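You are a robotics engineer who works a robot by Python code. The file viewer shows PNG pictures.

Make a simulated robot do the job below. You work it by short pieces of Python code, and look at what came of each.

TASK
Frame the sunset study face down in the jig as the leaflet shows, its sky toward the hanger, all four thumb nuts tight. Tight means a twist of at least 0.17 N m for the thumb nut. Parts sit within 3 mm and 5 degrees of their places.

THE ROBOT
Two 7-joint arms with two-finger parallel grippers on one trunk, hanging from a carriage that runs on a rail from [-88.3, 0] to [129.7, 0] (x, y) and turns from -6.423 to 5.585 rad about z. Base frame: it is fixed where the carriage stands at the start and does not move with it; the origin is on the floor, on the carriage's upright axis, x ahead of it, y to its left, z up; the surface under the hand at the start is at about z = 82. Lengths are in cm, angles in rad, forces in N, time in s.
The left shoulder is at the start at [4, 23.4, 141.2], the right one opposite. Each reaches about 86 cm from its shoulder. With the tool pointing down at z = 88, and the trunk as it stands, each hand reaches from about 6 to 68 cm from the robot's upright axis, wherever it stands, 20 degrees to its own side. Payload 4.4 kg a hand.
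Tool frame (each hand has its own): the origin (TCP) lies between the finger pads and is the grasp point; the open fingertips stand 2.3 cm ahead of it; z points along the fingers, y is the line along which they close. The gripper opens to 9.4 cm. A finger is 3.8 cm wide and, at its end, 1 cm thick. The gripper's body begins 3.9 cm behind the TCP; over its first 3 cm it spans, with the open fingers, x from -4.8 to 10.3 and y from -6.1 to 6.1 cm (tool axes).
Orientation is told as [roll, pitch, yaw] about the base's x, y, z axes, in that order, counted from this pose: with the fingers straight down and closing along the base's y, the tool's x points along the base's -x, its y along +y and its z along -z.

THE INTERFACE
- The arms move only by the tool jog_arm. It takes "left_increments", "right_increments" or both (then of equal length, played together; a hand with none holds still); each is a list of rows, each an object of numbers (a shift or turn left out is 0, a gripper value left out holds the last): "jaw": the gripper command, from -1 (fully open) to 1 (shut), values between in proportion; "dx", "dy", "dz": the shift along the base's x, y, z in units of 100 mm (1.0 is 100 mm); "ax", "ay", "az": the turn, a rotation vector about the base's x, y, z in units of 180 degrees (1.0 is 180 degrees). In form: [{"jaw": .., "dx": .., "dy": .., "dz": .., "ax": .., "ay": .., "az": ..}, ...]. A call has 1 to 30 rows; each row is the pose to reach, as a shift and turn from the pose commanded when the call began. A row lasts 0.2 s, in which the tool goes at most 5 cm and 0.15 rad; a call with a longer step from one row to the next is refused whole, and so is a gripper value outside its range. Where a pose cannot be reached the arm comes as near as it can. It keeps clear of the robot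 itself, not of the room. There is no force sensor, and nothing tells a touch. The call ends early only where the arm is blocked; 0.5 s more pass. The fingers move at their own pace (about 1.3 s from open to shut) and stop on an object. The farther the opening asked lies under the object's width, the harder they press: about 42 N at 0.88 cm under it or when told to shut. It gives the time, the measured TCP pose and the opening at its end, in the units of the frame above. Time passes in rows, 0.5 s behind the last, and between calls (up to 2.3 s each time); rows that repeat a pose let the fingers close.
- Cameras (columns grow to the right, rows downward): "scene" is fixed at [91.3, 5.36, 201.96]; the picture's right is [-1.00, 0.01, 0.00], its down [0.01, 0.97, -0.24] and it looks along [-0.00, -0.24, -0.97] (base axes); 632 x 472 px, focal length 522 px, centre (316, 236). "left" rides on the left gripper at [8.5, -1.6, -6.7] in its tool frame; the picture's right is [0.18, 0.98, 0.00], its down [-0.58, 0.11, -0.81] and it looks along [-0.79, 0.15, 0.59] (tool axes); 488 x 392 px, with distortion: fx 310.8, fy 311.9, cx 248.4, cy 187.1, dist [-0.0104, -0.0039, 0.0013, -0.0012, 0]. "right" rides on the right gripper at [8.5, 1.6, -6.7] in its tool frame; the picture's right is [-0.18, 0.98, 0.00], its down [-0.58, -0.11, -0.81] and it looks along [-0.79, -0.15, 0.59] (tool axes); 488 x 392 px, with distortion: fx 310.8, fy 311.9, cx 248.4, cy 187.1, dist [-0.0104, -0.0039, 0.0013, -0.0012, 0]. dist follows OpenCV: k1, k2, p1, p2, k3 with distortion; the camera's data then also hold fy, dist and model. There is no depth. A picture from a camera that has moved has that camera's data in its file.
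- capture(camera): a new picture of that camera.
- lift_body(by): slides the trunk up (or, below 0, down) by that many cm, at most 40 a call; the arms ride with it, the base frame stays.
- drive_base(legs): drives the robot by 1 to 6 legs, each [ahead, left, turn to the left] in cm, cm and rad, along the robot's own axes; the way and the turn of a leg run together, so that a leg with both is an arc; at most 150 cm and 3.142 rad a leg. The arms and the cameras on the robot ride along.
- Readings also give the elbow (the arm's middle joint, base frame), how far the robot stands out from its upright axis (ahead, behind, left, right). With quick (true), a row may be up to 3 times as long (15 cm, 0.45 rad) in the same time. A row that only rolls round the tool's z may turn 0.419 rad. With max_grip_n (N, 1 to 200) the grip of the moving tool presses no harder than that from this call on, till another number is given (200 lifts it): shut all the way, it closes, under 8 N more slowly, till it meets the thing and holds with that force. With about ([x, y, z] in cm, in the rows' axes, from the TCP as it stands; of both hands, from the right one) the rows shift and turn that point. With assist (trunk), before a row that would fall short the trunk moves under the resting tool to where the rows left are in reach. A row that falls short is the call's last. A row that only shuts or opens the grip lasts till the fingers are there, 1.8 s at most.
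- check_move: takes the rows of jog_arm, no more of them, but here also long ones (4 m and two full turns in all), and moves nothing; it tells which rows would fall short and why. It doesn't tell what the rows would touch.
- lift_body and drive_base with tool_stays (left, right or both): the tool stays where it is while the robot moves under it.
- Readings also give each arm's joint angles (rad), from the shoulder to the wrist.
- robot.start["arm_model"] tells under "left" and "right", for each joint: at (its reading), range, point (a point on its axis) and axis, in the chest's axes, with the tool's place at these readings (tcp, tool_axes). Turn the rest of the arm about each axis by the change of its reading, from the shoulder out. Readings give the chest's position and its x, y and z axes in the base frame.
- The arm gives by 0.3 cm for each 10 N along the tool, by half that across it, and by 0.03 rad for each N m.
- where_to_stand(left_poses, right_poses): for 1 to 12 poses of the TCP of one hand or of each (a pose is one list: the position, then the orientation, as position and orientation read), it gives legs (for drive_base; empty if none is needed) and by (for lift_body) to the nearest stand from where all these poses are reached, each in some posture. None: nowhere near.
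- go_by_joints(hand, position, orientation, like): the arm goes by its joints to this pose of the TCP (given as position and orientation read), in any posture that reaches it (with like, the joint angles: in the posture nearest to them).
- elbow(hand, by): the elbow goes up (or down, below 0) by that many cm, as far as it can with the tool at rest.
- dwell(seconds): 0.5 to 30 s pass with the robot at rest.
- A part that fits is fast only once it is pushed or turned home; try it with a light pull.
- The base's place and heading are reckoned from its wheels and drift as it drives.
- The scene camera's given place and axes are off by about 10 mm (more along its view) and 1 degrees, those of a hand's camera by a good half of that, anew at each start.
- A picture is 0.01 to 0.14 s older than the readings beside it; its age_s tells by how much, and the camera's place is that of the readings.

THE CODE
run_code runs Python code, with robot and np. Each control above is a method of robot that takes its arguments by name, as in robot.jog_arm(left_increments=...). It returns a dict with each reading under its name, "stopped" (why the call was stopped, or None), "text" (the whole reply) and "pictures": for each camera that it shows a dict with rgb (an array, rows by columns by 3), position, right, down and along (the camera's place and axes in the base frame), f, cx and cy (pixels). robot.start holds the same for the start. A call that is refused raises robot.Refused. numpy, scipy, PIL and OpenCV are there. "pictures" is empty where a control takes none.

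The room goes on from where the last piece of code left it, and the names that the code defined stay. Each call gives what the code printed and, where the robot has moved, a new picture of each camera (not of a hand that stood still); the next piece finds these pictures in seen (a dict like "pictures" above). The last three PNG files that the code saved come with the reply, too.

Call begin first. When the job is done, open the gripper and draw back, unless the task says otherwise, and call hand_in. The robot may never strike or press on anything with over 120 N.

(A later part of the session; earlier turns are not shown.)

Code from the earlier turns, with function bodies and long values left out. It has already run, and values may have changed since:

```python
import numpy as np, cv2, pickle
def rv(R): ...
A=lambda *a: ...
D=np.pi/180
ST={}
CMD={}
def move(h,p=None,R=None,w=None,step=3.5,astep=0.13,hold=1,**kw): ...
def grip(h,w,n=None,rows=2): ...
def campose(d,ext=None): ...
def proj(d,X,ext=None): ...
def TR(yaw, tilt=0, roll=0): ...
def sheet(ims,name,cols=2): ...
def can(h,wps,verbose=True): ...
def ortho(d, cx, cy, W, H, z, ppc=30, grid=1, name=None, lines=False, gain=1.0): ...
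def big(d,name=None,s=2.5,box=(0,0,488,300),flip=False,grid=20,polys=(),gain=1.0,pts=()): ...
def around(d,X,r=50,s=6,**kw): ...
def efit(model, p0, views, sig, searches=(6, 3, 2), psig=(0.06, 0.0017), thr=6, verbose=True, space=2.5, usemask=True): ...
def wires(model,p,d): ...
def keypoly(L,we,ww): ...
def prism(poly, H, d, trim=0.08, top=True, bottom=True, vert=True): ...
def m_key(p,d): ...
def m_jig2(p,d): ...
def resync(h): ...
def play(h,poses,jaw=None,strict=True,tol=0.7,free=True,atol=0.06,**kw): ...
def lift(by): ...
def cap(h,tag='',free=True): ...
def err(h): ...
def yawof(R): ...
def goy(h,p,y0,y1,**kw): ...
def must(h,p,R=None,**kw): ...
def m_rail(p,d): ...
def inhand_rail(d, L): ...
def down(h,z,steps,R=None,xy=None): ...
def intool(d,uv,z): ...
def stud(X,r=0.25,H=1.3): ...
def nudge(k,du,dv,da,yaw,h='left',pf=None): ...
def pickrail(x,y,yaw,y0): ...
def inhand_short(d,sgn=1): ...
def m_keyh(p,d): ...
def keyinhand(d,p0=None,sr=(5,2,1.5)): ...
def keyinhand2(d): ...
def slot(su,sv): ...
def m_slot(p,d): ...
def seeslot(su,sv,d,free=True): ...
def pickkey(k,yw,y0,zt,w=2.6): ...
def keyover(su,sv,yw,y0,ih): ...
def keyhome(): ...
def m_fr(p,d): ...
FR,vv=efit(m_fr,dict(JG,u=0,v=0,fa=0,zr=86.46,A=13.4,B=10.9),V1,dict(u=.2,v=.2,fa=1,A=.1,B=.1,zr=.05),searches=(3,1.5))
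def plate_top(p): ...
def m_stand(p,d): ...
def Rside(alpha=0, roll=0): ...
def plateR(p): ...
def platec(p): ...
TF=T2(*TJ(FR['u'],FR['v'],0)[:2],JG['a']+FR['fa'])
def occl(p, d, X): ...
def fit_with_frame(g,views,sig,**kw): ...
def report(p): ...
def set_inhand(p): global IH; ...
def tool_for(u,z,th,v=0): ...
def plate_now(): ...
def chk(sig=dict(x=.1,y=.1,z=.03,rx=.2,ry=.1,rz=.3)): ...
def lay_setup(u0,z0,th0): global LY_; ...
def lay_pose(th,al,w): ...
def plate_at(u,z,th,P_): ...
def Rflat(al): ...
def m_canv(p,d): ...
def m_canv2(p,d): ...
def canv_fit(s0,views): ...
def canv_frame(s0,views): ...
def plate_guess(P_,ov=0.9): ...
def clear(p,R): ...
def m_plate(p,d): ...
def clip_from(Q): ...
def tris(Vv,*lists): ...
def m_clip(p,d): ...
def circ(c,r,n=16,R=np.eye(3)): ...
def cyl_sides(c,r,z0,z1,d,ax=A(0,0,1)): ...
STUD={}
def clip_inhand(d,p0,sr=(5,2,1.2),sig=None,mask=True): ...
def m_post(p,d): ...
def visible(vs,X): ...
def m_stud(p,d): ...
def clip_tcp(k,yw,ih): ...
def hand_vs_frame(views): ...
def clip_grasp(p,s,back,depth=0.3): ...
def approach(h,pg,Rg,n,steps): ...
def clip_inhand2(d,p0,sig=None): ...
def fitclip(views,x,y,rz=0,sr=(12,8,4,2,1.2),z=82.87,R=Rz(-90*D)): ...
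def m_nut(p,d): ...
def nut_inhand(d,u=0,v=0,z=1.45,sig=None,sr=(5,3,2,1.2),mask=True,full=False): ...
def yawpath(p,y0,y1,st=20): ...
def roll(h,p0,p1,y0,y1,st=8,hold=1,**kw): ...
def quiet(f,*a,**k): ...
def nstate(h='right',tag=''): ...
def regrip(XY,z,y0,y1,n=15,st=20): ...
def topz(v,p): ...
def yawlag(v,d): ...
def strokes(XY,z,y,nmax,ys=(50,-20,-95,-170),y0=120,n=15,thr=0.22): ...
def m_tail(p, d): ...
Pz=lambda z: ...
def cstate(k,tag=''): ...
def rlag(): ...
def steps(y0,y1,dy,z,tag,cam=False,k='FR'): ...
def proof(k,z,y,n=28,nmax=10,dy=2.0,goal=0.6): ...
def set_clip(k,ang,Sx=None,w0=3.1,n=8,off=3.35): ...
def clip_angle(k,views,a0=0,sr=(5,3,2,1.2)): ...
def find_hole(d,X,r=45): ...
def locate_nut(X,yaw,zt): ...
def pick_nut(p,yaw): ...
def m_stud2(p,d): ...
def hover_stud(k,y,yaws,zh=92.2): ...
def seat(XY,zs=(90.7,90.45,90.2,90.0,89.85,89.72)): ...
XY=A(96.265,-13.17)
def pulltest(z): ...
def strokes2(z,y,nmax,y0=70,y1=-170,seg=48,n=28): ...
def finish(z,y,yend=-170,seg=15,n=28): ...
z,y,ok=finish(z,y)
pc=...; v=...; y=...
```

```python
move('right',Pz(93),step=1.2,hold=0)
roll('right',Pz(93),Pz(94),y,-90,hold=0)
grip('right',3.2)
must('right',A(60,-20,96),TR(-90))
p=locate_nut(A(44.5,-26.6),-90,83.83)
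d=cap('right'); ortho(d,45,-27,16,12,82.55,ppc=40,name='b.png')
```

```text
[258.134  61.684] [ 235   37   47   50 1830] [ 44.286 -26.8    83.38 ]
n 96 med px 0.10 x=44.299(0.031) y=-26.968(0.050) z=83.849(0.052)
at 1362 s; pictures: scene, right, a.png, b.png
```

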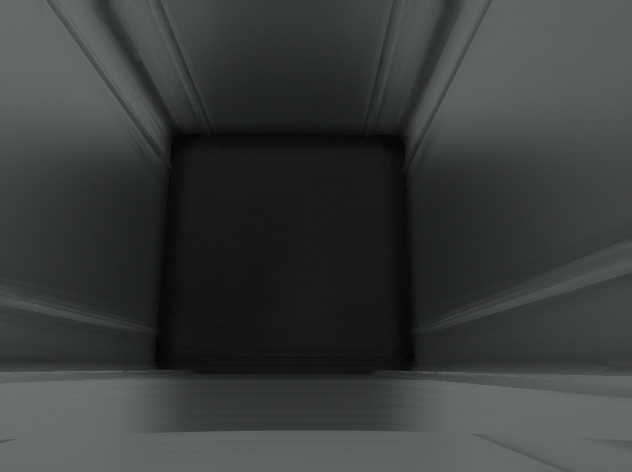

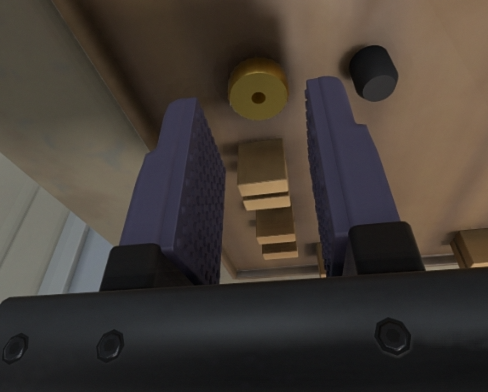

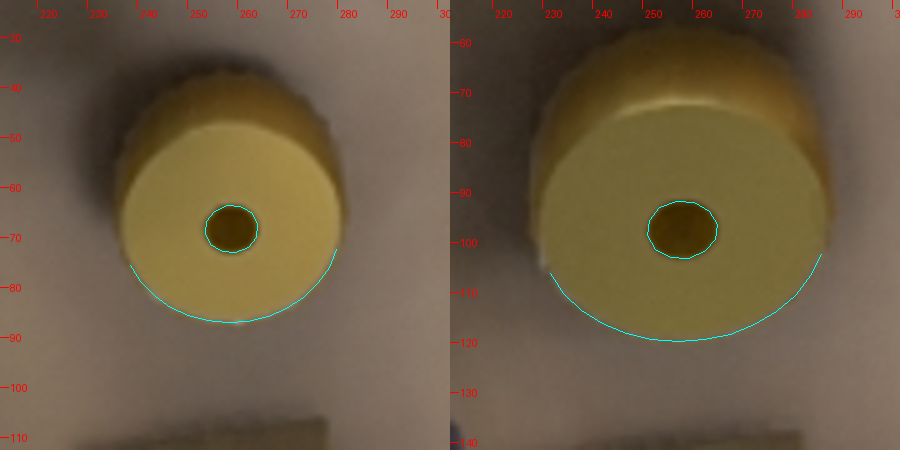

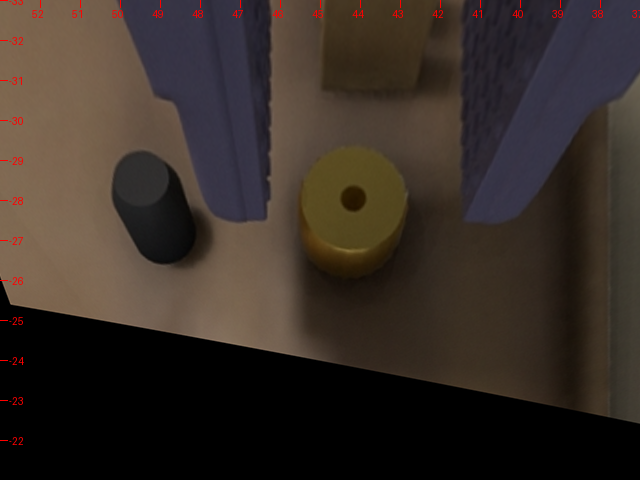

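```python
p['z']=83.83
q=pick_nut(p,-90)
S=STUD['FL']
must('right',A(60,-27,96),TR(-90)); must('right',A(S[0],S[1],94),TR(-90),hold=2)
IHN,_=nut_inhand(cap('right'),z=1.42)
P=A(S[0],S[1],92)
for y1 in (120,-170): print(y1,can('right',yawpath(P,-90,y1)))
y,vs,ps_=hover_stud('FL',-90,(-90,0,90))
```

```text
n 91 med px 0.09 u=-0.021(0.039) v=0.016(0.008) z=1.401(0.033)
w 2.35
n 90 med px 0.11 u=-0.009(0.005) v=-0.005(0.006)
n 89 med px 0.14 u=0.010(0.005) v=-0.009(0.006)
right right hand would fall short: row 10, 11 (row 10: the arm would meet the robot's body; short by 0.0 cm and 0.559 rad; another posture of the arm reaches the last pose; with assist the robot looks for a place from which the rows are in reach)
120 False
-170 True
n 989 med px 0.07 k=0.000(1.000)
true-cmd [-0.142 -0.113  0.085] [ 0.134  0.194 -0.073]
true-cmd [-0.08  -0.004  0.079] [-0.017  0.176  0.276]
true-cmd [-0.152 -0.025  0.072] [-0.185 -0.068  0.02 ]
n 66 med px 0.26 x=96.086(0.010) y=-31.622(0.012)
at 1378 s; pictures: scene, right, a.png
```

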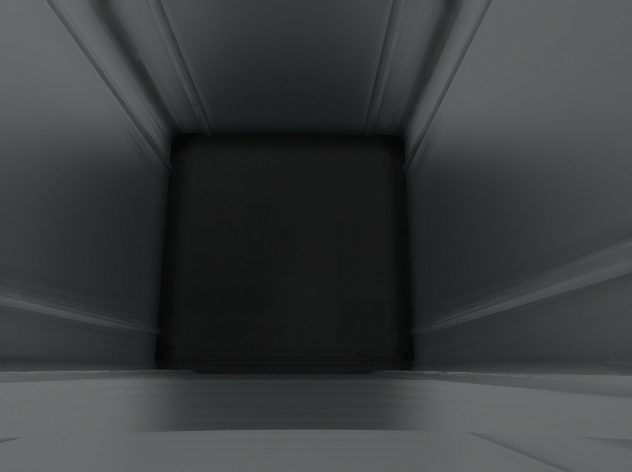

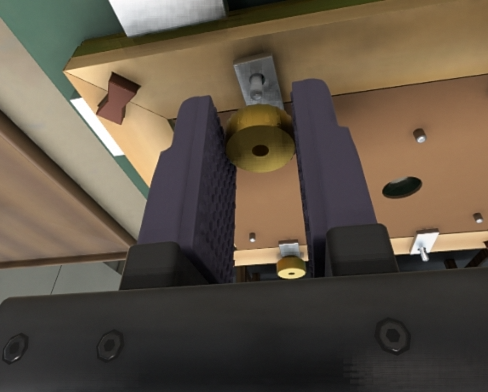

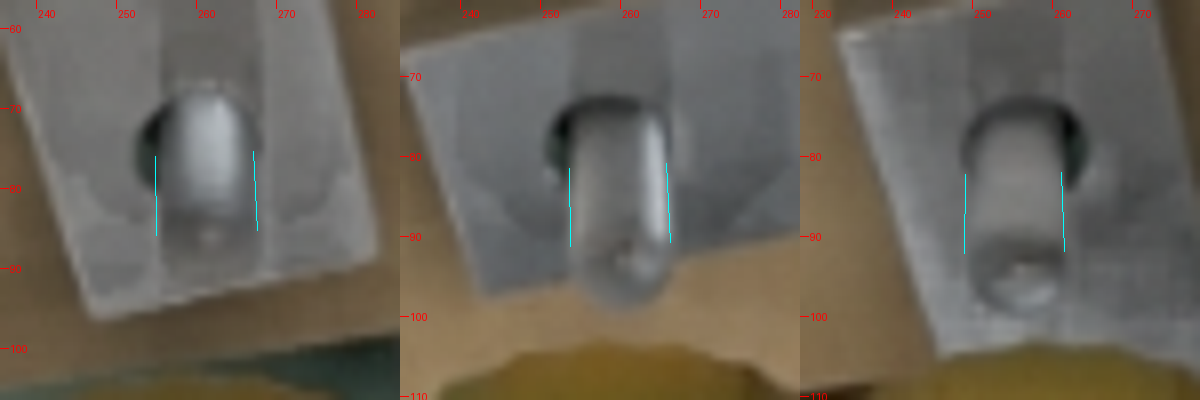

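```python
XY=A(96.086+0.12,-31.615+0.035)
z,d,v,p=seat(XY)
print('top',topz(v,p))
if z<89.9:
    for y1 in (0,-85,-170):
        roll('right',Pz(z),Pz(z-0.018),y,y1,hold=2,free=False); y=y1; z-=0.018
        d,v,p=nstate(tag=y1); print('   top z',round(topz(v,p),3))
    held=pulltest(z+0.05)
big(d,'a.png',4,box=(160,30,360,230),gain=1.3)
```

```text
z cmd 90.70 true-cmd [-0.13  0.01 -0.01] [-0.11  0.03 -0.03] nut u 0.014 v -0.008 w 2.35 read [ 0.004 -0.05   0.   ] -0.1
 z cmd 90.45 true-cmd [-0.06  0.04  0.03] [-0.07 -0.06 -0.01] nut u 0.014 v -0.009 w 2.35 read [ 0.094 -0.06  -0.03 ] -0.1
 z cmd 90.20 true-cmd [-0.14 -0.03  0.06] [-0.14 -0.   -0.02] nut u 0.015 v -0.008 w 2.35 read [-0.006 -0.01   0.11 ] -0.1
 z cmd 90.00 true-cmd [-0.13 -0.03  0.07] [-0.16  0.03 -0.02] nut u 0.015 v -0.008 w 2.35 read [-0.086 -0.14   0.04 ] -0.1
 z cmd 89.85 true-cmd [-0.08  0.02  0.04] [-0.14  0.12 -0.06] nut u 0.014 v -0.006 w 2.35 read [-0.016 -0.01  -0.03 ] -0.1
 z cmd 89.72 true-cmd [-0.09  0.01  0.17] [-0.13  0.12 -0.06] nut u 0.014 v -0.006 w 2.35 read [-0.016 -0.02   0.09 ] -0.1
top 88.47326955917428
0 z cmd 89.70 true-cmd [-0.09 -0.05  0.17] [0.07 0.19 0.15] nut u 0.014 v -0.008 w 2.35 read [-0.026 -0.01   0.078] -0.06
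   top z 88.461
-85 z cmd 89.68 true-cmd [-0.13 -0.04  0.22] [0.3  0.13 0.29] nut u 0.010 v -0.009 w 2.35 read [-0.036 -0.06   0.226] 0.03
   top z 88.489
-170 z cmd 89.67 true-cmd [-0.08 -0.04  0.21] [ 0.08 -0.22  0.25] nut u 0.014 v -0.009 w 2.35 read [-0.036 -0.06   0.234] 0.12
   top z 88.461
pull: top z [np.float64(88.462), np.float64(88.497)]
at 1393 s; pictures: scene, right, a.png
```

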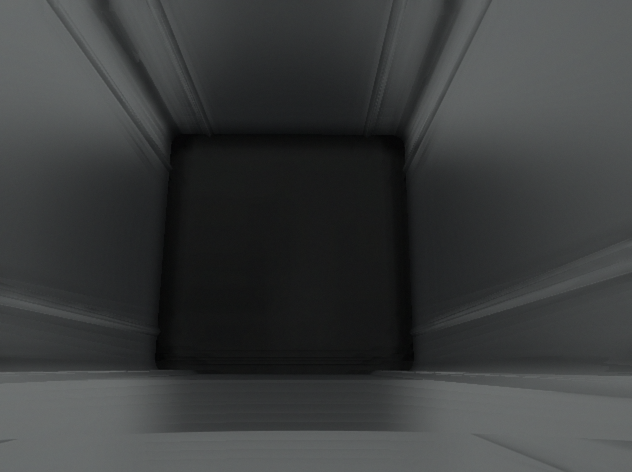

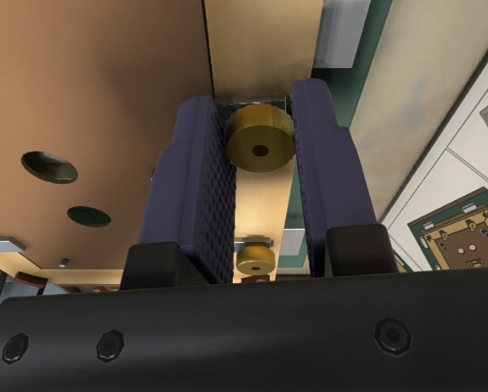

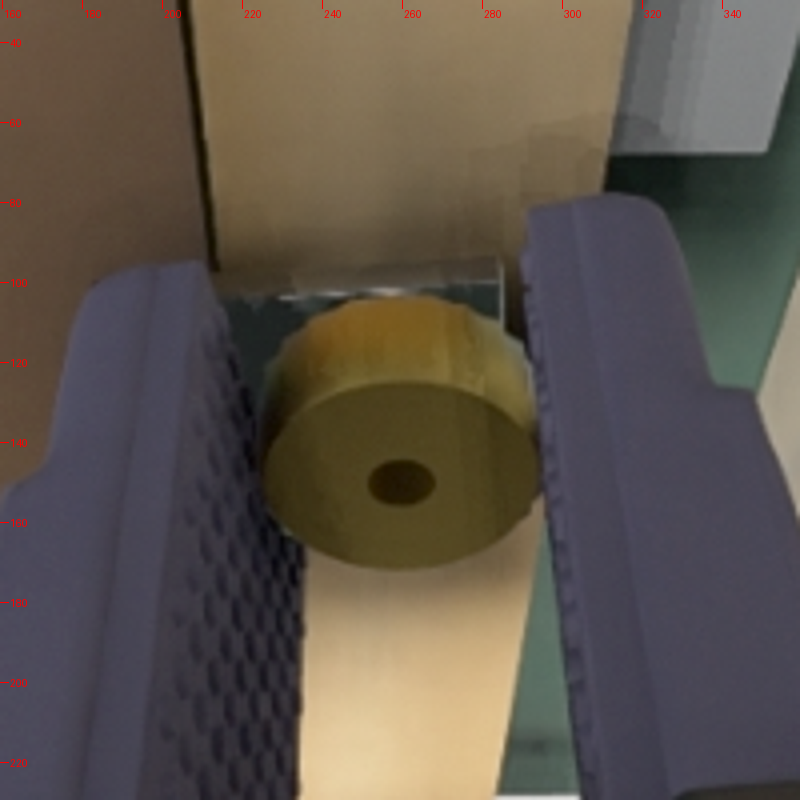

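```python
z=89.78
z,y,hit=strokes2(z,y,4,y0=80,seg=50)
if not hit: z,y,hit=strokes2(z,y,2,y0=80,seg=32)
grip('right',3.6)
roll('right',Pz(z),Pz(z),y,-90,st=20,hold=2); y=-90
d,v,p,pc=cstate('FL','open')
big(v,'a.png',3,box=(120,0,400,220),polys=wires(m_tail,pc,v),gain=1.3)
```

```text
30:0.14/2.38 -20:-0.05/2.38 -70:-0.19/2.38 -120:0.08/2.38 -170:0.00/2.38 top 88.42 u 0.03 z 89.72
30:0.02/2.34 -20:-0.17/2.34 -70:-0.02/2.34 -120:-0.15/2.34 -170:0.06/2.34 top 88.34 u -0.00 z 89.67
30:0.14/2.35 -20:0.06/2.36 -70:0.10/2.36 -120:-0.09/2.36 -170:-0.17/2.36 top 88.29 u 0.04 z 89.61
30:-0.03/2.40 -20:0.00/2.40 -70:-0.07/2.40 -120:-0.03/2.40 -170:-0.17/2.40 top 88.22 u 0.03 z 89.56
48:-0.04/2.38 16:-0.13/2.38 -16:-0.04/2.38 -48:0.44/2.38 top 88.27 u 0.12 STOP
open lag -0.14/-0.24 clip 4.1 (dx -0.01) nut u 0.08 v -0.07 w 3.57 t-c [-0.06 -0.03  0.06] q7 1.267
at 1466 s; pictures: scene, right, a.png
```

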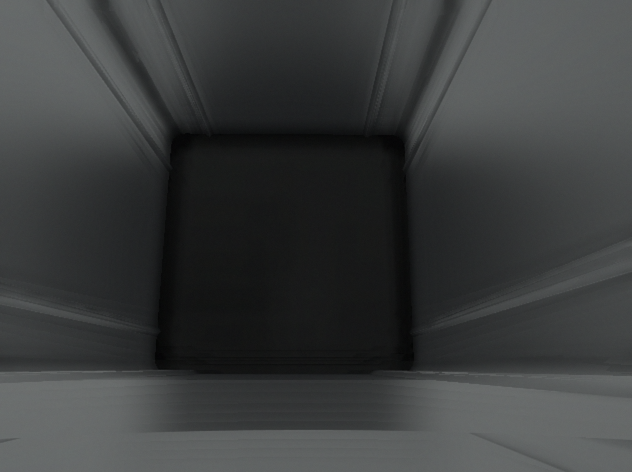

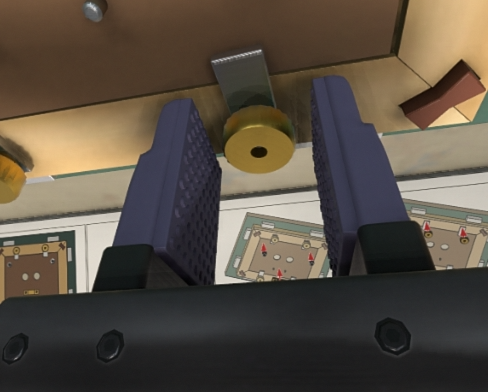

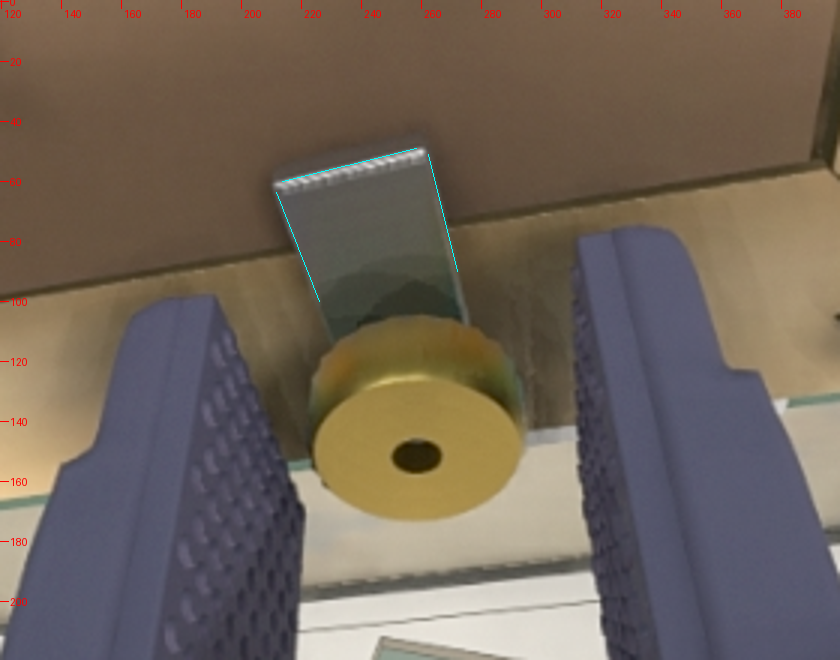

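```python
z=89.53
roll('right',Pz(z),Pz(z),y,80,st=20,hold=2); y=80
z,y,ok=finish(z,y)
grip('right',3.6)
roll('right',Pz(z),Pz(z),y,-85,st=20,hold=2); y=-85
d,v,p,pc=cstate('FL','open')
if ok: y,v,pc=proof('FL',z,y)
big(v,'a.png',3,box=(120,0,400,220),polys=wires(m_tail,pc,v),gain=1.3)
```

```text
2.33 65:0.26/2.33 50:0.42/2.33 35:0.47/2.33 20:0.23/2.33 5:0.44/2.33 -10:0.43/2.33 -25:0.36/2.34 -40:0.52/2.34 -55:0.23/2.35 -70:0.39/2.39 STOP
open lag 0.22/0.03 clip 1.1 (dx -0.04) nut u 0.07 v 0.02 w 3.61 t-c [-0.14 -0.01  0.09] q7 1.192
w0 2.37 [(np.float64(0.25), 2.33), (np.float64(0.48), 2.33), (np.float64(0.64), 2.32)]
load lag 0.87/0.64 clip 1.1 (dx -0.03) nut u 0.06 v -0.01 w 2.32 t-c [-0.12 -0.02  0.1 ] q7 1.267
open lag 0.07/-0.04 clip 1.1 (dx -0.02) nut u 0.07 v -0.02 w 3.62 t-c [-0.11 -0.02  0.08] q7 1.276
springback read 0.69 cam 0.81 q7 0.009
at 1483 s; pictures: scene, a.png
```

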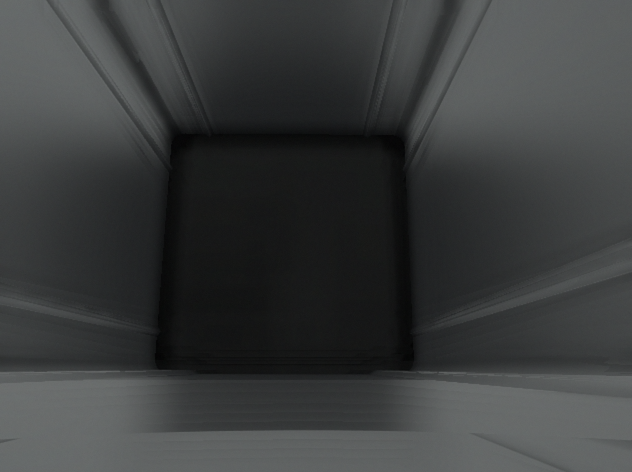

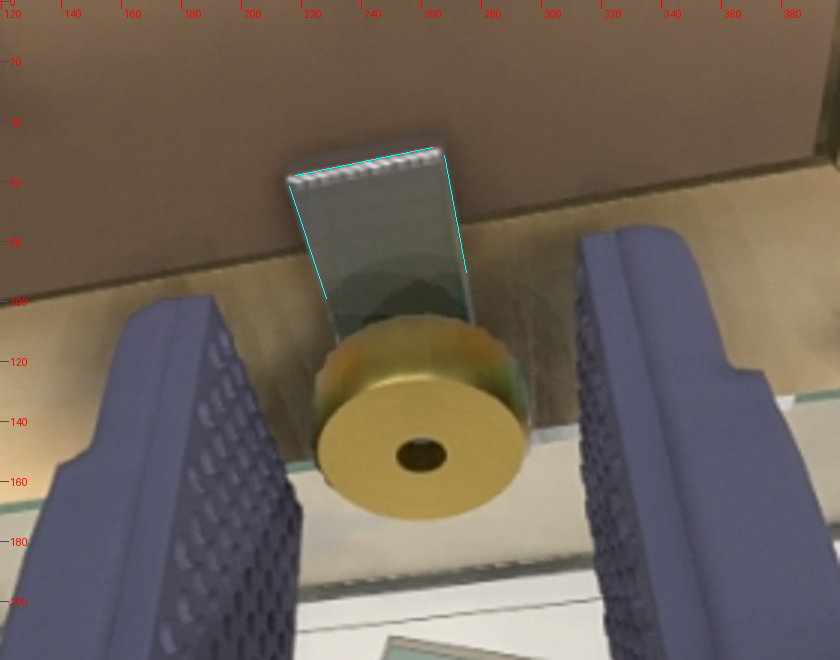

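```python
move('right',Pz(93),step=1.2,hold=0)
grip('right',3.3)
must('right',A(65,-22,97),TR(-90)); must('right',A(36,-13,96),TR(-90),hold=2)
d=cap('right'); big(d,'b.png',2)
p=locate_nut(A(33,-12.6),-90,83.33)
```

```text
[274.66   68.369] [ 253   45   45   47 1677] [ 33.615 -13.352  82.88 ]
n 132 med px 0.12 x=33.611(0.031) y=-13.394(0.047) z=83.320(0.047)
at 1492 s; pictures: scene, right, b.png, a.png
```

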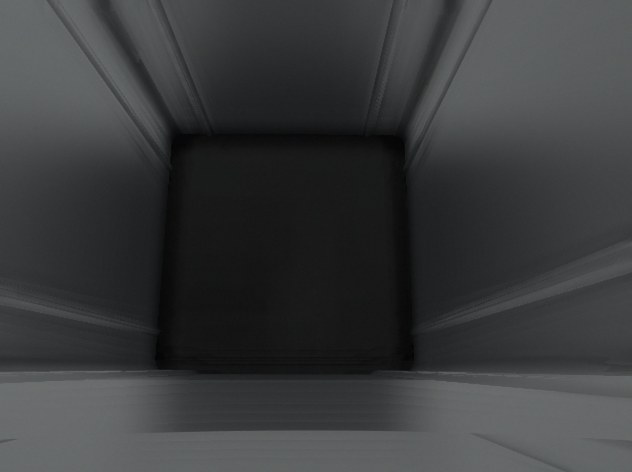

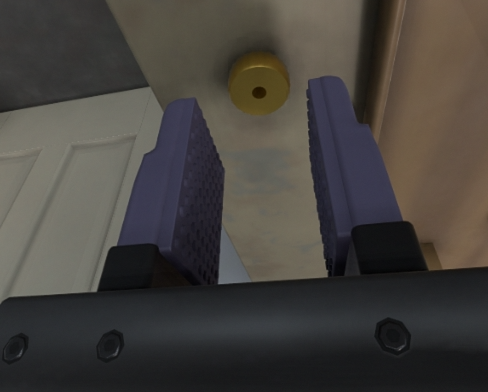

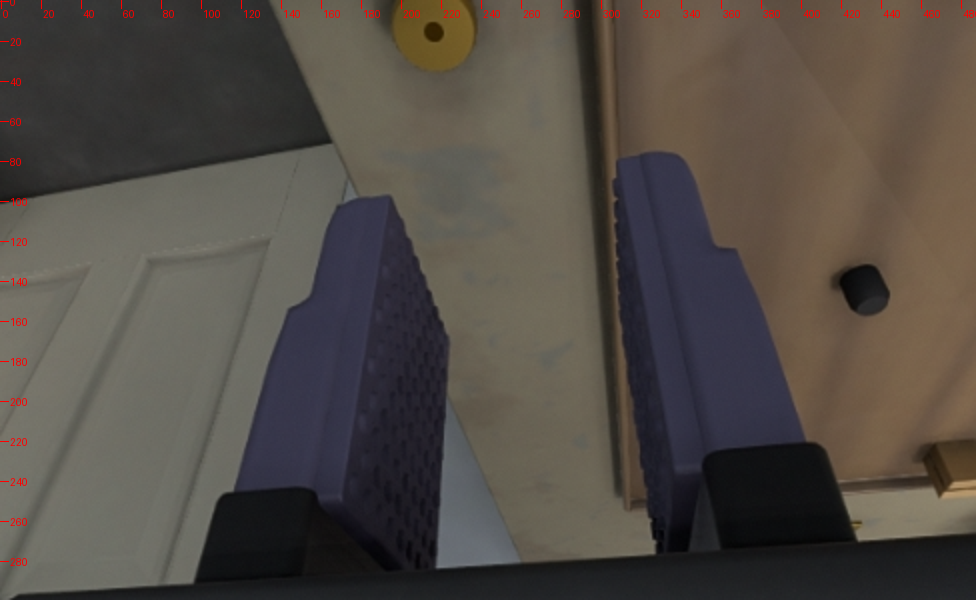

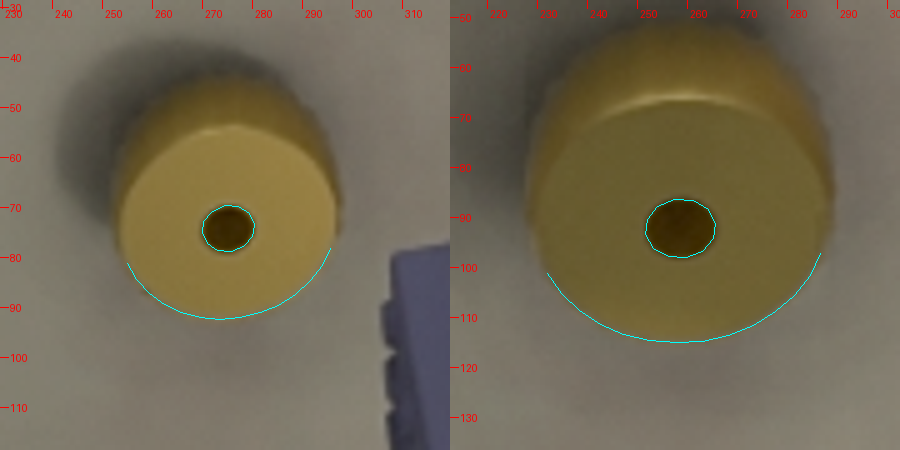

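```python
q=pick_nut(p,-90)
S=STUD['NR']
must('right',A(40,-15,95),TR(-90)); must('right',A(S[0],S[1],94),TR(-90),hold=2)
IHN,_=nut_inhand(cap('right'),z=1.42)
P=A(S[0],S[1],92)
for y1 in (120,90,-170): print(y1,can('right',yawpath(P,-90,y1)))
y,vs,ps_=hover_stud('NR',-90,(-90,0,80))
```

```text
n 66 med px 0.10 u=0.027(0.043) v=-0.035(0.008) z=1.439(0.037)
w 2.36
n 88 med px 0.09 u=0.046(0.005) v=-0.013(0.007)
n 90 med px 0.10 u=0.008(0.005) v=-0.009(0.006)
right right hand would fall short: row 10, 11 (row 10: the arm would meet the robot's body; short by 0.0 cm and 0.244 rad; another posture of the arm reaches the last pose; with assist the robot looks for a place from which the rows are in reach)
120 False
90 True
-170 True
n 1103 med px 0.10 k=0.000(1.000)
true-cmd [-0.107  0.001  0.098] [ 0.048 -0.049  0.26 ]
true-cmd [-0.134 -0.079  0.11 ] [0.094 0.062 0.37 ]
true-cmd [-0.148  0.02   0.087] [ 0.014 -0.017  0.145]
n 69 med px 0.29 x=85.150(0.009) y=-13.204(0.013)
at 1508 s; pictures: scene, right, a.png
```

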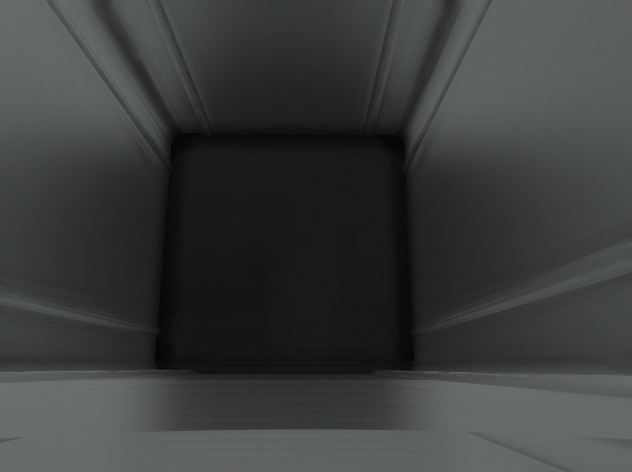

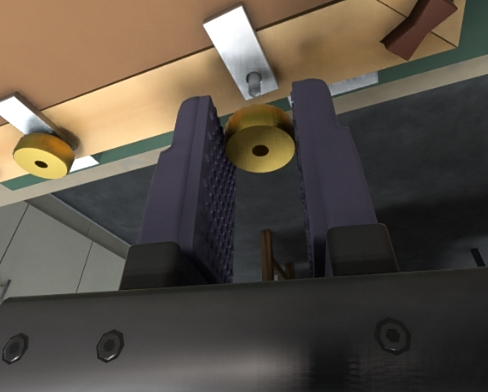

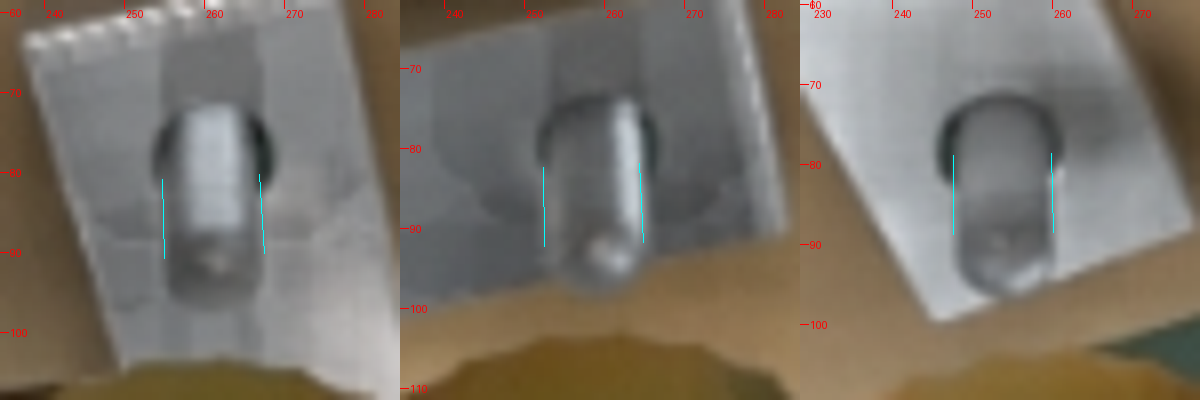

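```python
XY=A(85.15+0.12,-13.195)
z,d,v,p=seat(XY)
print('top',topz(v,p)); held=False
if z<89.9:
    for y1 in (0,-85,-170):
        roll('right',Pz(z),Pz(z-0.018),y,y1,hold=2,free=False); y=y1; z-=0.018
        d,v,p=nstate(tag=y1); print('   top z',round(topz(v,p),3))
    held=pulltest(z+0.05)
big(d,'a.png',4,box=(160,30,360,230),gain=1.3)
```

```text
z cmd 90.70 true-cmd [-0.12 -0.04  0.08] [-0.06  0.1   0.08] nut u 0.017 v -0.005 w 2.36 read [-0.03  -0.165 -0.07 ] -0.19
 z cmd 90.45 true-cmd [-0.05 -0.02  0.12] [0.05 0.1  0.1 ] nut u 0.019 v -0.005 w 2.36 read [0.03  0.055 0.08 ] -0.19
 z cmd 90.20 true-cmd [-0.03  0.02  0.  ] [ 0.08  0.51 -0.43] nut u 0.019 v -0.005 w 2.36 read [-0.02  -0.165 -0.04 ] -0.19
 z cmd 90.00 true-cmd [-0.05  0.02  0.11] [0.06 0.13 0.02] nut u 0.019 v -0.005 w 2.36 read [-0.02  -0.015  0.05 ] -0.19
 z cmd 89.85 true-cmd [-0.06 -0.01  0.12] [-0.08  0.05  0.02] nut u 0.017 v -0.005 w 2.36 read [ 0.06  -0.035  0.03 ] -0.19
 z cmd 89.72 true-cmd [-0.06 -0.01  0.25] [-0.09  0.04  0.02] nut u 0.017 v -0.006 w 2.36 read [ 0.06  -0.035  0.16 ] -0.19
top 88.55927805936834
0 z cmd 89.70 true-cmd [-0.07  0.01  0.22] [0.04 0.21 0.1 ] nut u 0.006 v -0.005 w 2.36 read [ 0.04  -0.025  0.158] -0.11
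   top z 88.498
-85 z cmd 89.68 true-cmd [-0.04  0.01  0.23] [0.08 0.06 0.3 ] nut u 0.015 v -0.006 w 2.36 read [ 0.05  -0.015  0.156] 0.09
   top z 88.5
-170 z cmd 89.67 true-cmd [-0.02  0.02  0.25] [-0.1  -0.2  -0.01] nut u 0.009 v -0.008 w 2.36 read [ 0.08  -0.065  0.204] -0.11
   top z 88.501
pull: top z [np.float64(88.501), np.float64(88.519)]
at 1523 s; pictures: scene, right, a.png
```

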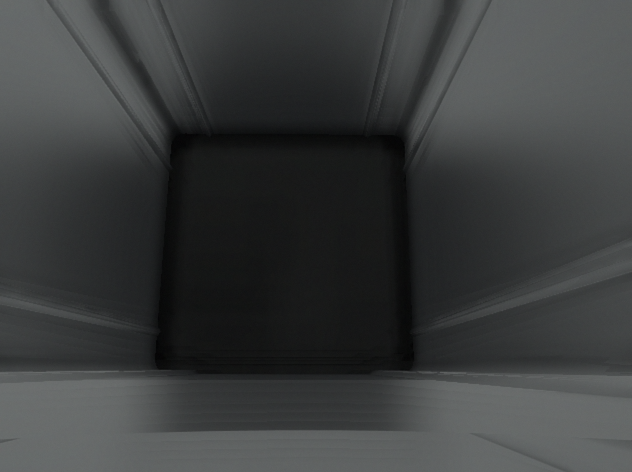

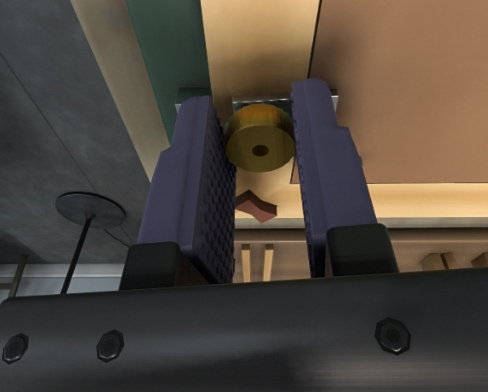

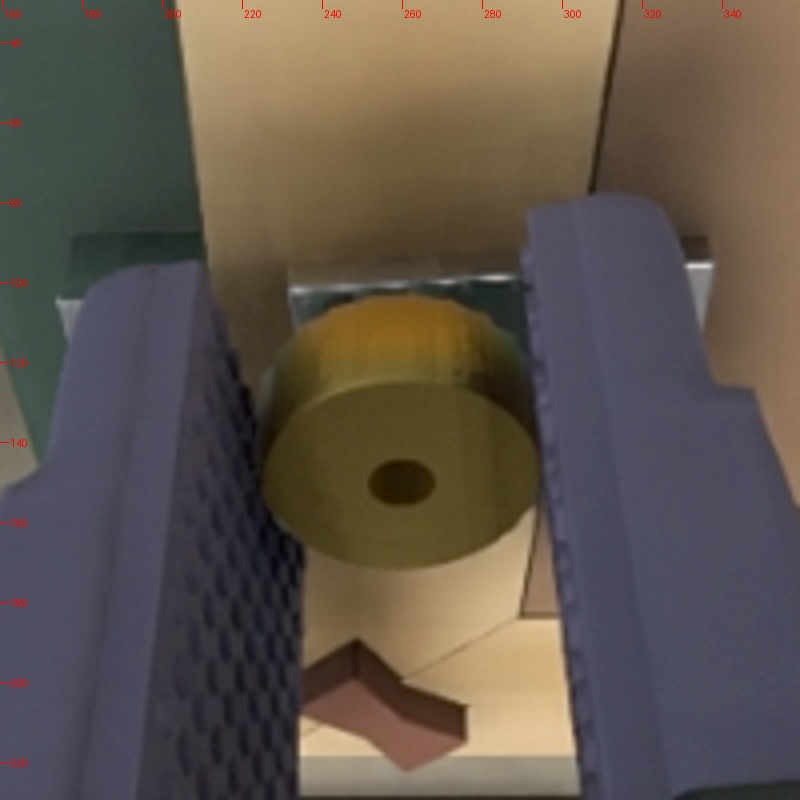

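```python
z=89.78; XY=A(85.24,-13.195)
z,y,hit=strokes2(z,y,4,y0=80,seg=50)
if not hit: z,y,hit=strokes2(z,y,2,y0=80,seg=32)
grip('right',3.6)
roll('right',Pz(z),Pz(z),y,80,st=20,hold=2); y=80
d,v,p,pc=cstate('NR','open')
big(v,'a.png',3,box=(120,0,400,220),polys=wires(m_tail,pc,v),gain=1.3)
```

```text
30:0.14/2.35 -20:0.18/2.35 -70:0.27/2.35 -120:0.02/2.35 -170:-0.05/2.35 top 88.43 u 0.08 z 89.72
30:0.08/2.36 -20:0.06/2.36 -70:-0.13/2.36 -120:-0.09/2.36 -170:-0.17/2.36 top 88.40 u 0.11 z 89.67
30:0.02/2.34 -20:0.00/2.34 -70:-0.13/2.34 -120:0.02/2.34 -170:-0.05/2.34 top 88.29 u 0.02 z 89.61
30:0.02/2.38 -20:0.06/2.38 -70:-0.07/2.38 -120:-0.09/2.38 -170:-0.05/2.38 top 88.26 u 0.03 z 89.56
48:0.01/2.40 16:0.21/2.40 -16:-0.10/2.40 -48:0.16/2.40 -80:0.07/2.40 -112:0.22/2.40 -144:0.02/2.40 -170:0.46/2.34 top 88.19 u -0.01 STOP
open lag 0.40/0.04 clip 1.9 (dx 0.03) nut u 0.03 v 0.01 w 3.63 t-c [-0.06  0.02  0.12] q7 -0.827
at 1605 s; pictures: scene, right, a.png
```

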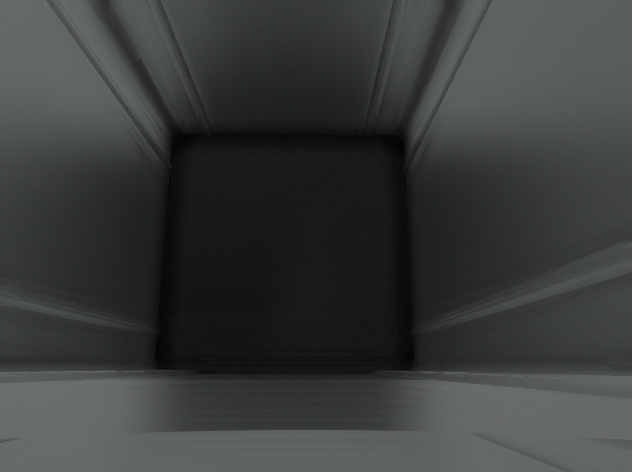

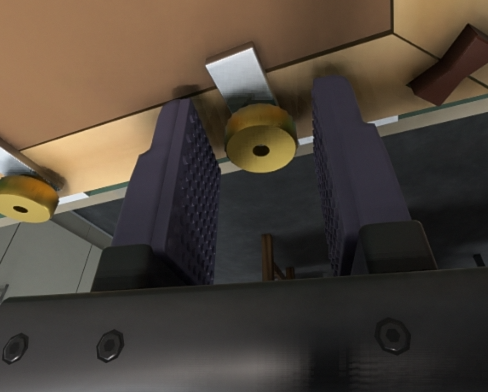

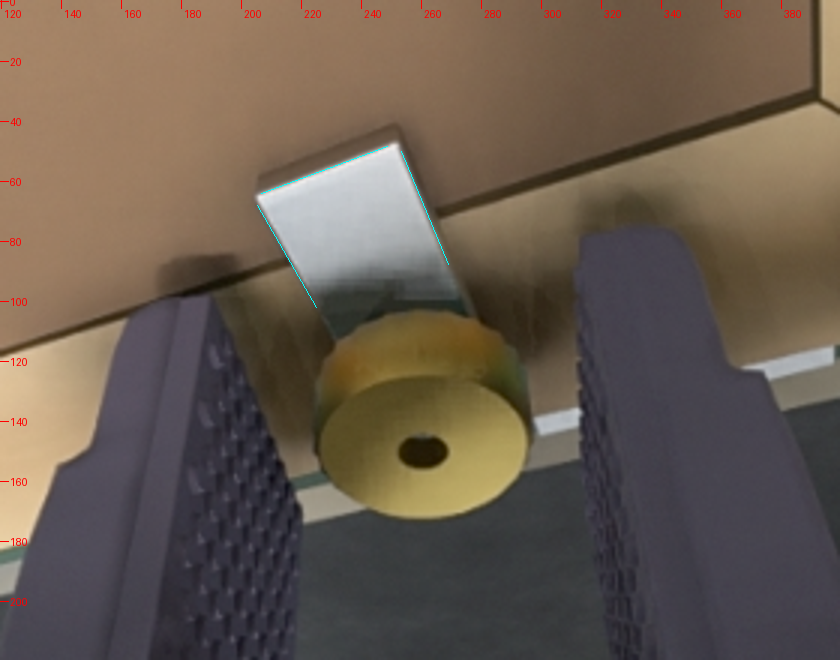

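```python
z=89.50; move('right',Pz(z),step=0.5,hold=0)
z,y,ok=finish(z,y)
grip('right',3.6)
roll('right',Pz(z),Pz(z),y,80,st=20,hold=2); y=80
d,v,p,pc=cstate('NR','open')
if ok: y,v,pc=proof('NR',z,y)
big(v,'a.png',3,box=(120,0,400,220),polys=wires(m_tail,pc,v),gain=1.3)
```

```text
2.37 65:0.20/2.34 50:0.42/2.34 35:0.47/2.34 20:0.28/2.39 STOP
open lag 0.35/0.04 clip 0.8 (dx 0.04) nut u 0.02 v -0.02 w 3.54 t-c [-0.09 -0.02  0.18] q7 -0.827
w0 2.34 [(np.float64(0.72), 2.34)]
load lag 1.35/0.72 clip 0.5 (dx 0.04) nut u 0.01 v -0.01 w 2.34 t-c [-0.08  0.01  0.16] q7 -0.812
open lag 0.34/0.04 clip 0.7 (dx 0.03) nut u 0.01 v -0.00 w 3.52 t-c [-0.07  0.01  0.15] q7 -0.803
springback read 0.69 cam 1.01 q7 0.009
at 1615 s; pictures: scene, a.png
```

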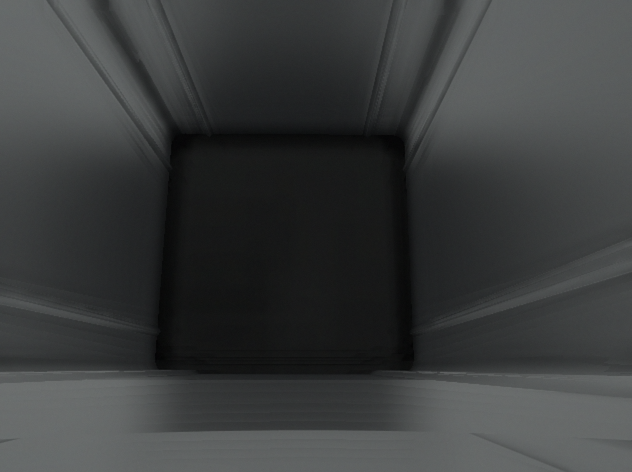

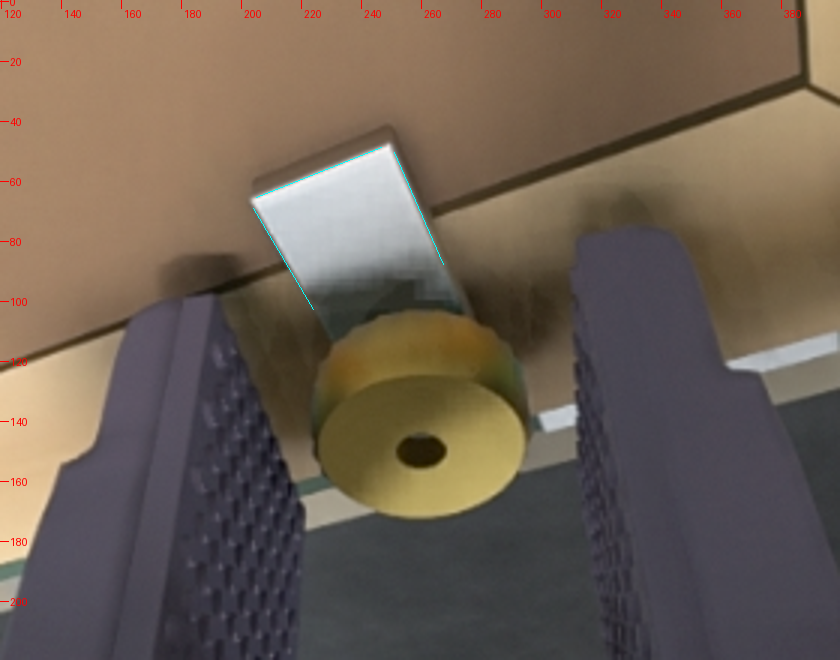

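```python
move('right',Pz(93),step=1.2,hold=0)
grip('right',9.3)
PV=[]
must('right',A(85,-17,94),TR(80))
y=80
for P,y1 in [(A(84,-17.5,93),60),(A(90.6,-25,93),60),(A(97,-17.5,93),0),(A(90.6,-27,93),0),(A(83,-17.5,93),-90),(A(90.6,-26,93),-90),(A(98.5,-17.5,93),-90),(A(90.6,-27,93),-170),(A(84,-17.5,93),-170)]:
    cur=CMD['right'][0]
    n=int(max(abs(y1-y)/8,np.linalg.norm(P-cur)/3,1))+1
    ps=[(cur+(P-cur)*i/n,TR(y+(y1-y)*i/n)) for i in range(1,n+1)]
    play('right',ps+[ps[-1]]*2); y=y1; PV.append(cap('right'))
PVs,m=hand_vs_frame(PV)
PIN0={'HL':TF(1.93,-4.42,86.4),'HR':TF(-2.07,-4.42,86.4),'BL':TF(8.2,4.85,86.4),'BR':TF(-8.3,4.85,86.4)}
print(PIN0)
ims=[]
for k,X in PIN0.items():
    c=0
    for v in PVs:
        uv=proj(v,X+A(0,0,.3))[0]
        if (v['R'][:,2]@A(0,0,1))<0 and 130<uv[0]<370 and 15<uv[1]<250 and c<4:
            ims.append(around(v,X+A(0,0,.3),r=20,s=7,gain=1.2,polys=[np.array(circ(X,0.25,12))])); c+=1
    while c<4: ims.append(ims[-1]); c+=1
sheet(ims,'a.png',4)
```

```text
n 3695 med px 0.08 k=0.000(1.000)
true-cmd [-0.148  0.039  0.116] [0.096 0.201 0.47 ]
true-cmd [-0.183  0.014  0.131] [-0.068  0.241  0.49 ]
true-cmd [-0.09   0.106  0.083] [0.046 0.438 0.062]
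true-cmd [-0.21   0.038  0.12 ] [0.141 0.323 0.282]
true-cmd [-0.096  0.039  0.125] [ 0.083 -0.069 -0.004]
true-cmd [ 0.025 -0.031  0.053] [ 0.126 -0.043  0.231]
true-cmd [-0.053  0.109  0.12 ] [ 0.113 -0.074  0.276]
true-cmd [-0.053  0.007  0.111] [-0.25  -0.22   0.148]
true-cmd [-0.101  0.064  0.164] [-0.412 -0.384  0.426]
{'HL': array([ 92.553, -26.819,  86.4  ]), 'HR': array([ 88.553, -26.809,  86.4  ]), 'BL': array([ 98.847, -17.566,  86.4  ]), 'BR': array([ 82.347, -17.522,  86.4  ])}
at 1634 s; pictures: scene, right, a.png
```

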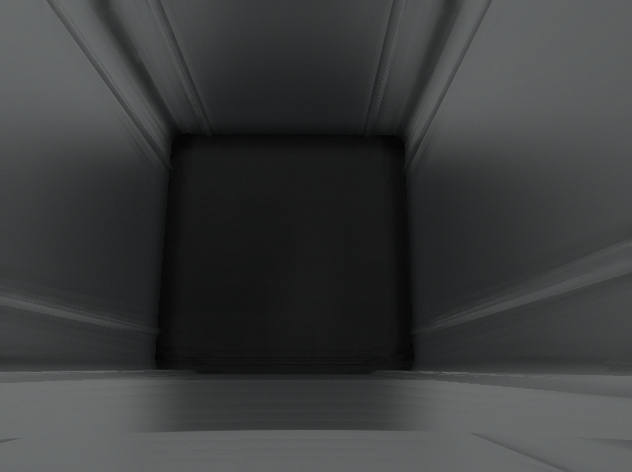

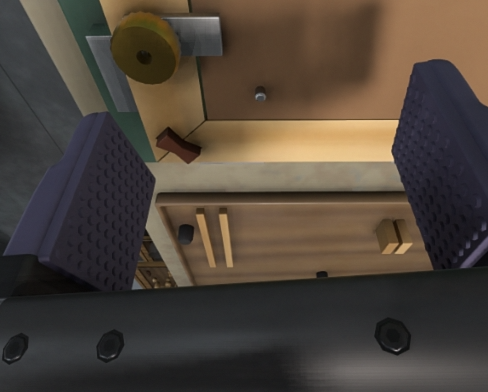

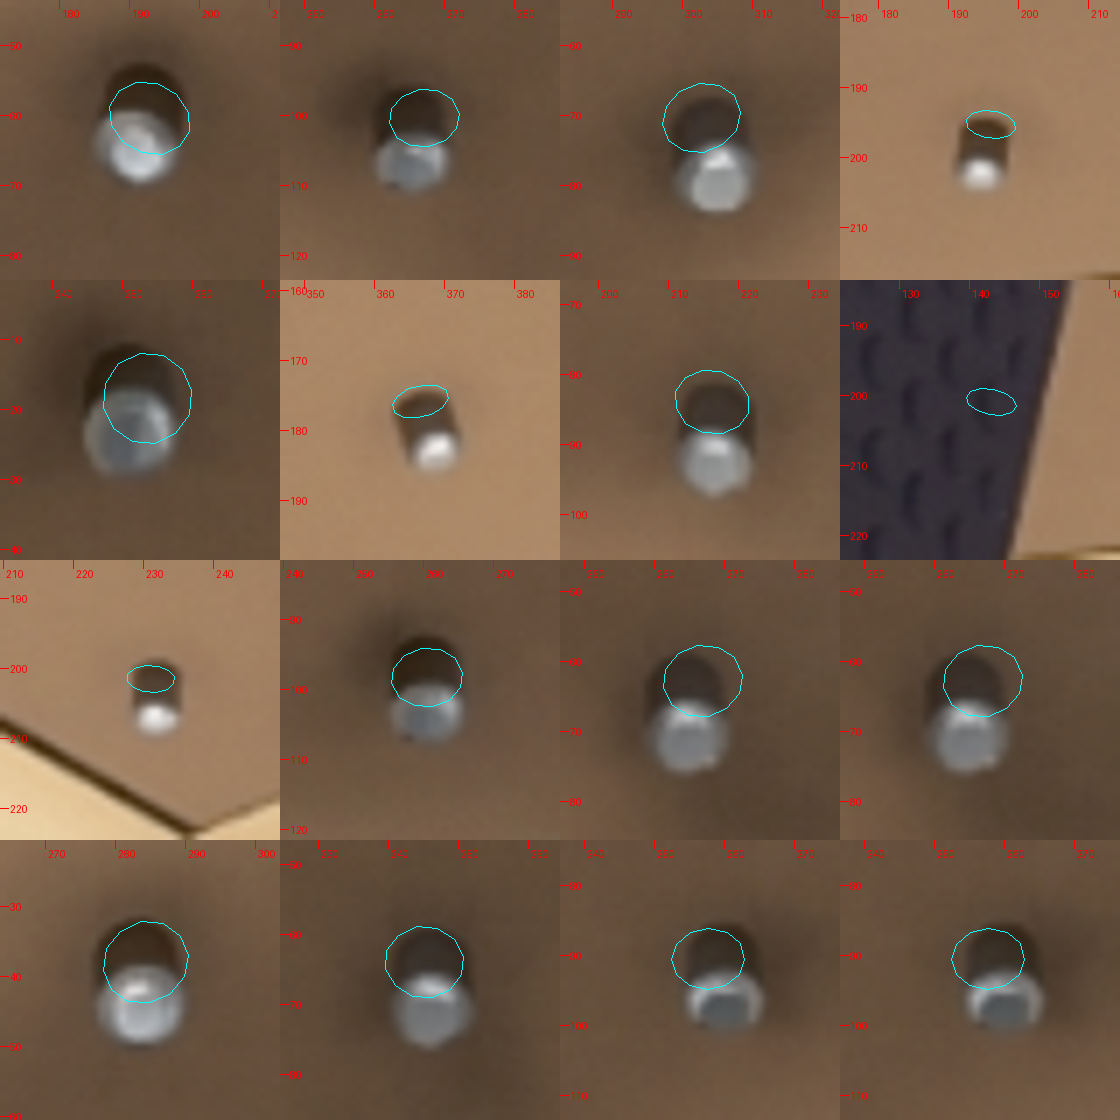

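```python
def m_fr_split(p,d):
    segs=[]
    for s in m_fr(p,d):
        for i in range(4): segs.append((s[0]+(s[1]-s[0])*i/4,s[0]+(s[1]-s[0])*(i+1)/4,s[2],s[3]))
    return segs
FR2,vs=efit(m_fr_split,dict(FR),PV,dict(u=.2,v=.2,fa=.5,zr=.05),searches=(4,2,1.2),psig=(0.08,0.0017),space=1.5)
for v,d in zip(vs,PV): print(np.round(v['t']-d['cmd'][0],2),np.round(rv(v['R']@d['cmd'][1].T)/D,2))
FRold=dict(FR); FR.update(FR2)
def hand_vs_frame(views):
    def m(p,d):
        segs=[]
        for s in m_fr(FR,d)[-8:]:
            for i in range(8): segs.append((s[0]+(s[1]-s[0])*i/8,s[0]+(s[1]-s[0])*(i+1)/8,s[2],True))
        return segs
    _,vs=efit(m,dict(k=0),views,dict(k=1),searches=(4,2,1.2),space=1.5,psig=(0.08,0.0017))
    for v,d in zip(vs,views): print('true-cmd',v['t']-d['cmd'][0],rv(v['R']@d['cmd'][1].T)/D)
    return vs,m
PVs,_=quiet(hand_vs_frame,PV)
def m_pin(p,d):
    c=A(p['x'],p['y'],0); out=[]
    for s in cyl_sides(c,p['r'],p['zb']+0.05,p['zb']+p['h']-0.15,d): out.append((s[0],s[1],None,s[3]))
    v=(campose(d)[0]-c)*A(1,1,0); v/=np.linalg.norm(v)
    cb=c+A(0,0,p['zb']); P=circ(cb,p['r'],12); out+=[(a,b,None,bool(((a+b)/2-cb)@v>0.1)) for a,b in zip(P[:-1],P[1:])]
    ct=c+A(0,0,p['zb']+p['h']); P=circ(ct,p['r']*0.75,12); out+=[(a,b,None,bool(((a+b)/2-ct)@v<-0.12)) for a,b in zip(P[:-1],P[1:])]
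    return out
PINS={}; ims=[]
for k,X in PIN0.items():
    vv=[v for v in PVs if 130<proj(v,X)[0][0]<370 and 15<proj(v,X)[0][1]<150 and (X-campose(v)[0])@campose(v)[1][:,2]>0] if False else [v for v in PVs if 130<proj(v,X)[0][0]<370 and 15<proj(v,X)[0][1]<150]
    p,_=efit(m_pin,dict(x=X[0],y=X[1],zb=86.42,r=0.25,h=0.55),vv,dict(x=.2,y=.2,zb=.08,r=.02,h=.1),searches=(3,2,1.2),psig=(0.015,0.0002),space=0.8)
    PINS[k]=p; t=[around(v,X+A(0,0,.3),r=15,s=8,gain=1.2,polys=wires(m_pin,p,v)) for v in vv[:3]]
    ims+=t+[t[-1]]*(3-len(t))
sheet(ims,'a.png',6)
```

```text
n 3921 med px 0.13 u=-0.020(0.005) v=-0.027(0.005) fa=-0.258(0.023) zr=86.428(0.005)
[-0.13  0.03  0.12] [0.1  0.27 0.29]
[-0.15 -0.03  0.12] [-0.    0.36  0.38]
[-0.05  0.07  0.02] [-0.1   0.31 -0.19]
[-0.16 -0.01  0.05] [0.13 0.27 0.16]
[-0.08 -0.02  0.12] [ 0.21 -0.03 -0.12]
[ 0.01 -0.06  0.03] [0.08 0.01 0.07]
[-0.06  0.05  0.12] [ 0.12 -0.2   0.12]
[-0.1  -0.03  0.09] [-0.18 -0.25 -0.02]
[-0.08  0.05  0.15] [-0.33 -0.26  0.31]
n 83 med px 0.36 x=92.510(0.016) y=-26.960(0.012) zb=86.337(0.027) r=0.230(0.008) h=0.604(0.030)
n 88 med px 0.25 x=88.497(0.012) y=-26.945(0.012) zb=86.317(0.024) r=0.231(0.007) h=0.624(0.028)
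n 58 med px 0.19 x=98.727(0.017) y=-17.623(0.017) zb=86.410(0.032) r=0.237(0.009) h=0.601(0.033)
n 82 med px 0.41 x=82.380(0.013) y=-17.571(0.012) zb=86.314(0.025) r=0.216(0.008) h=0.666(0.033)
at 1634 s; pictures: a.png
```

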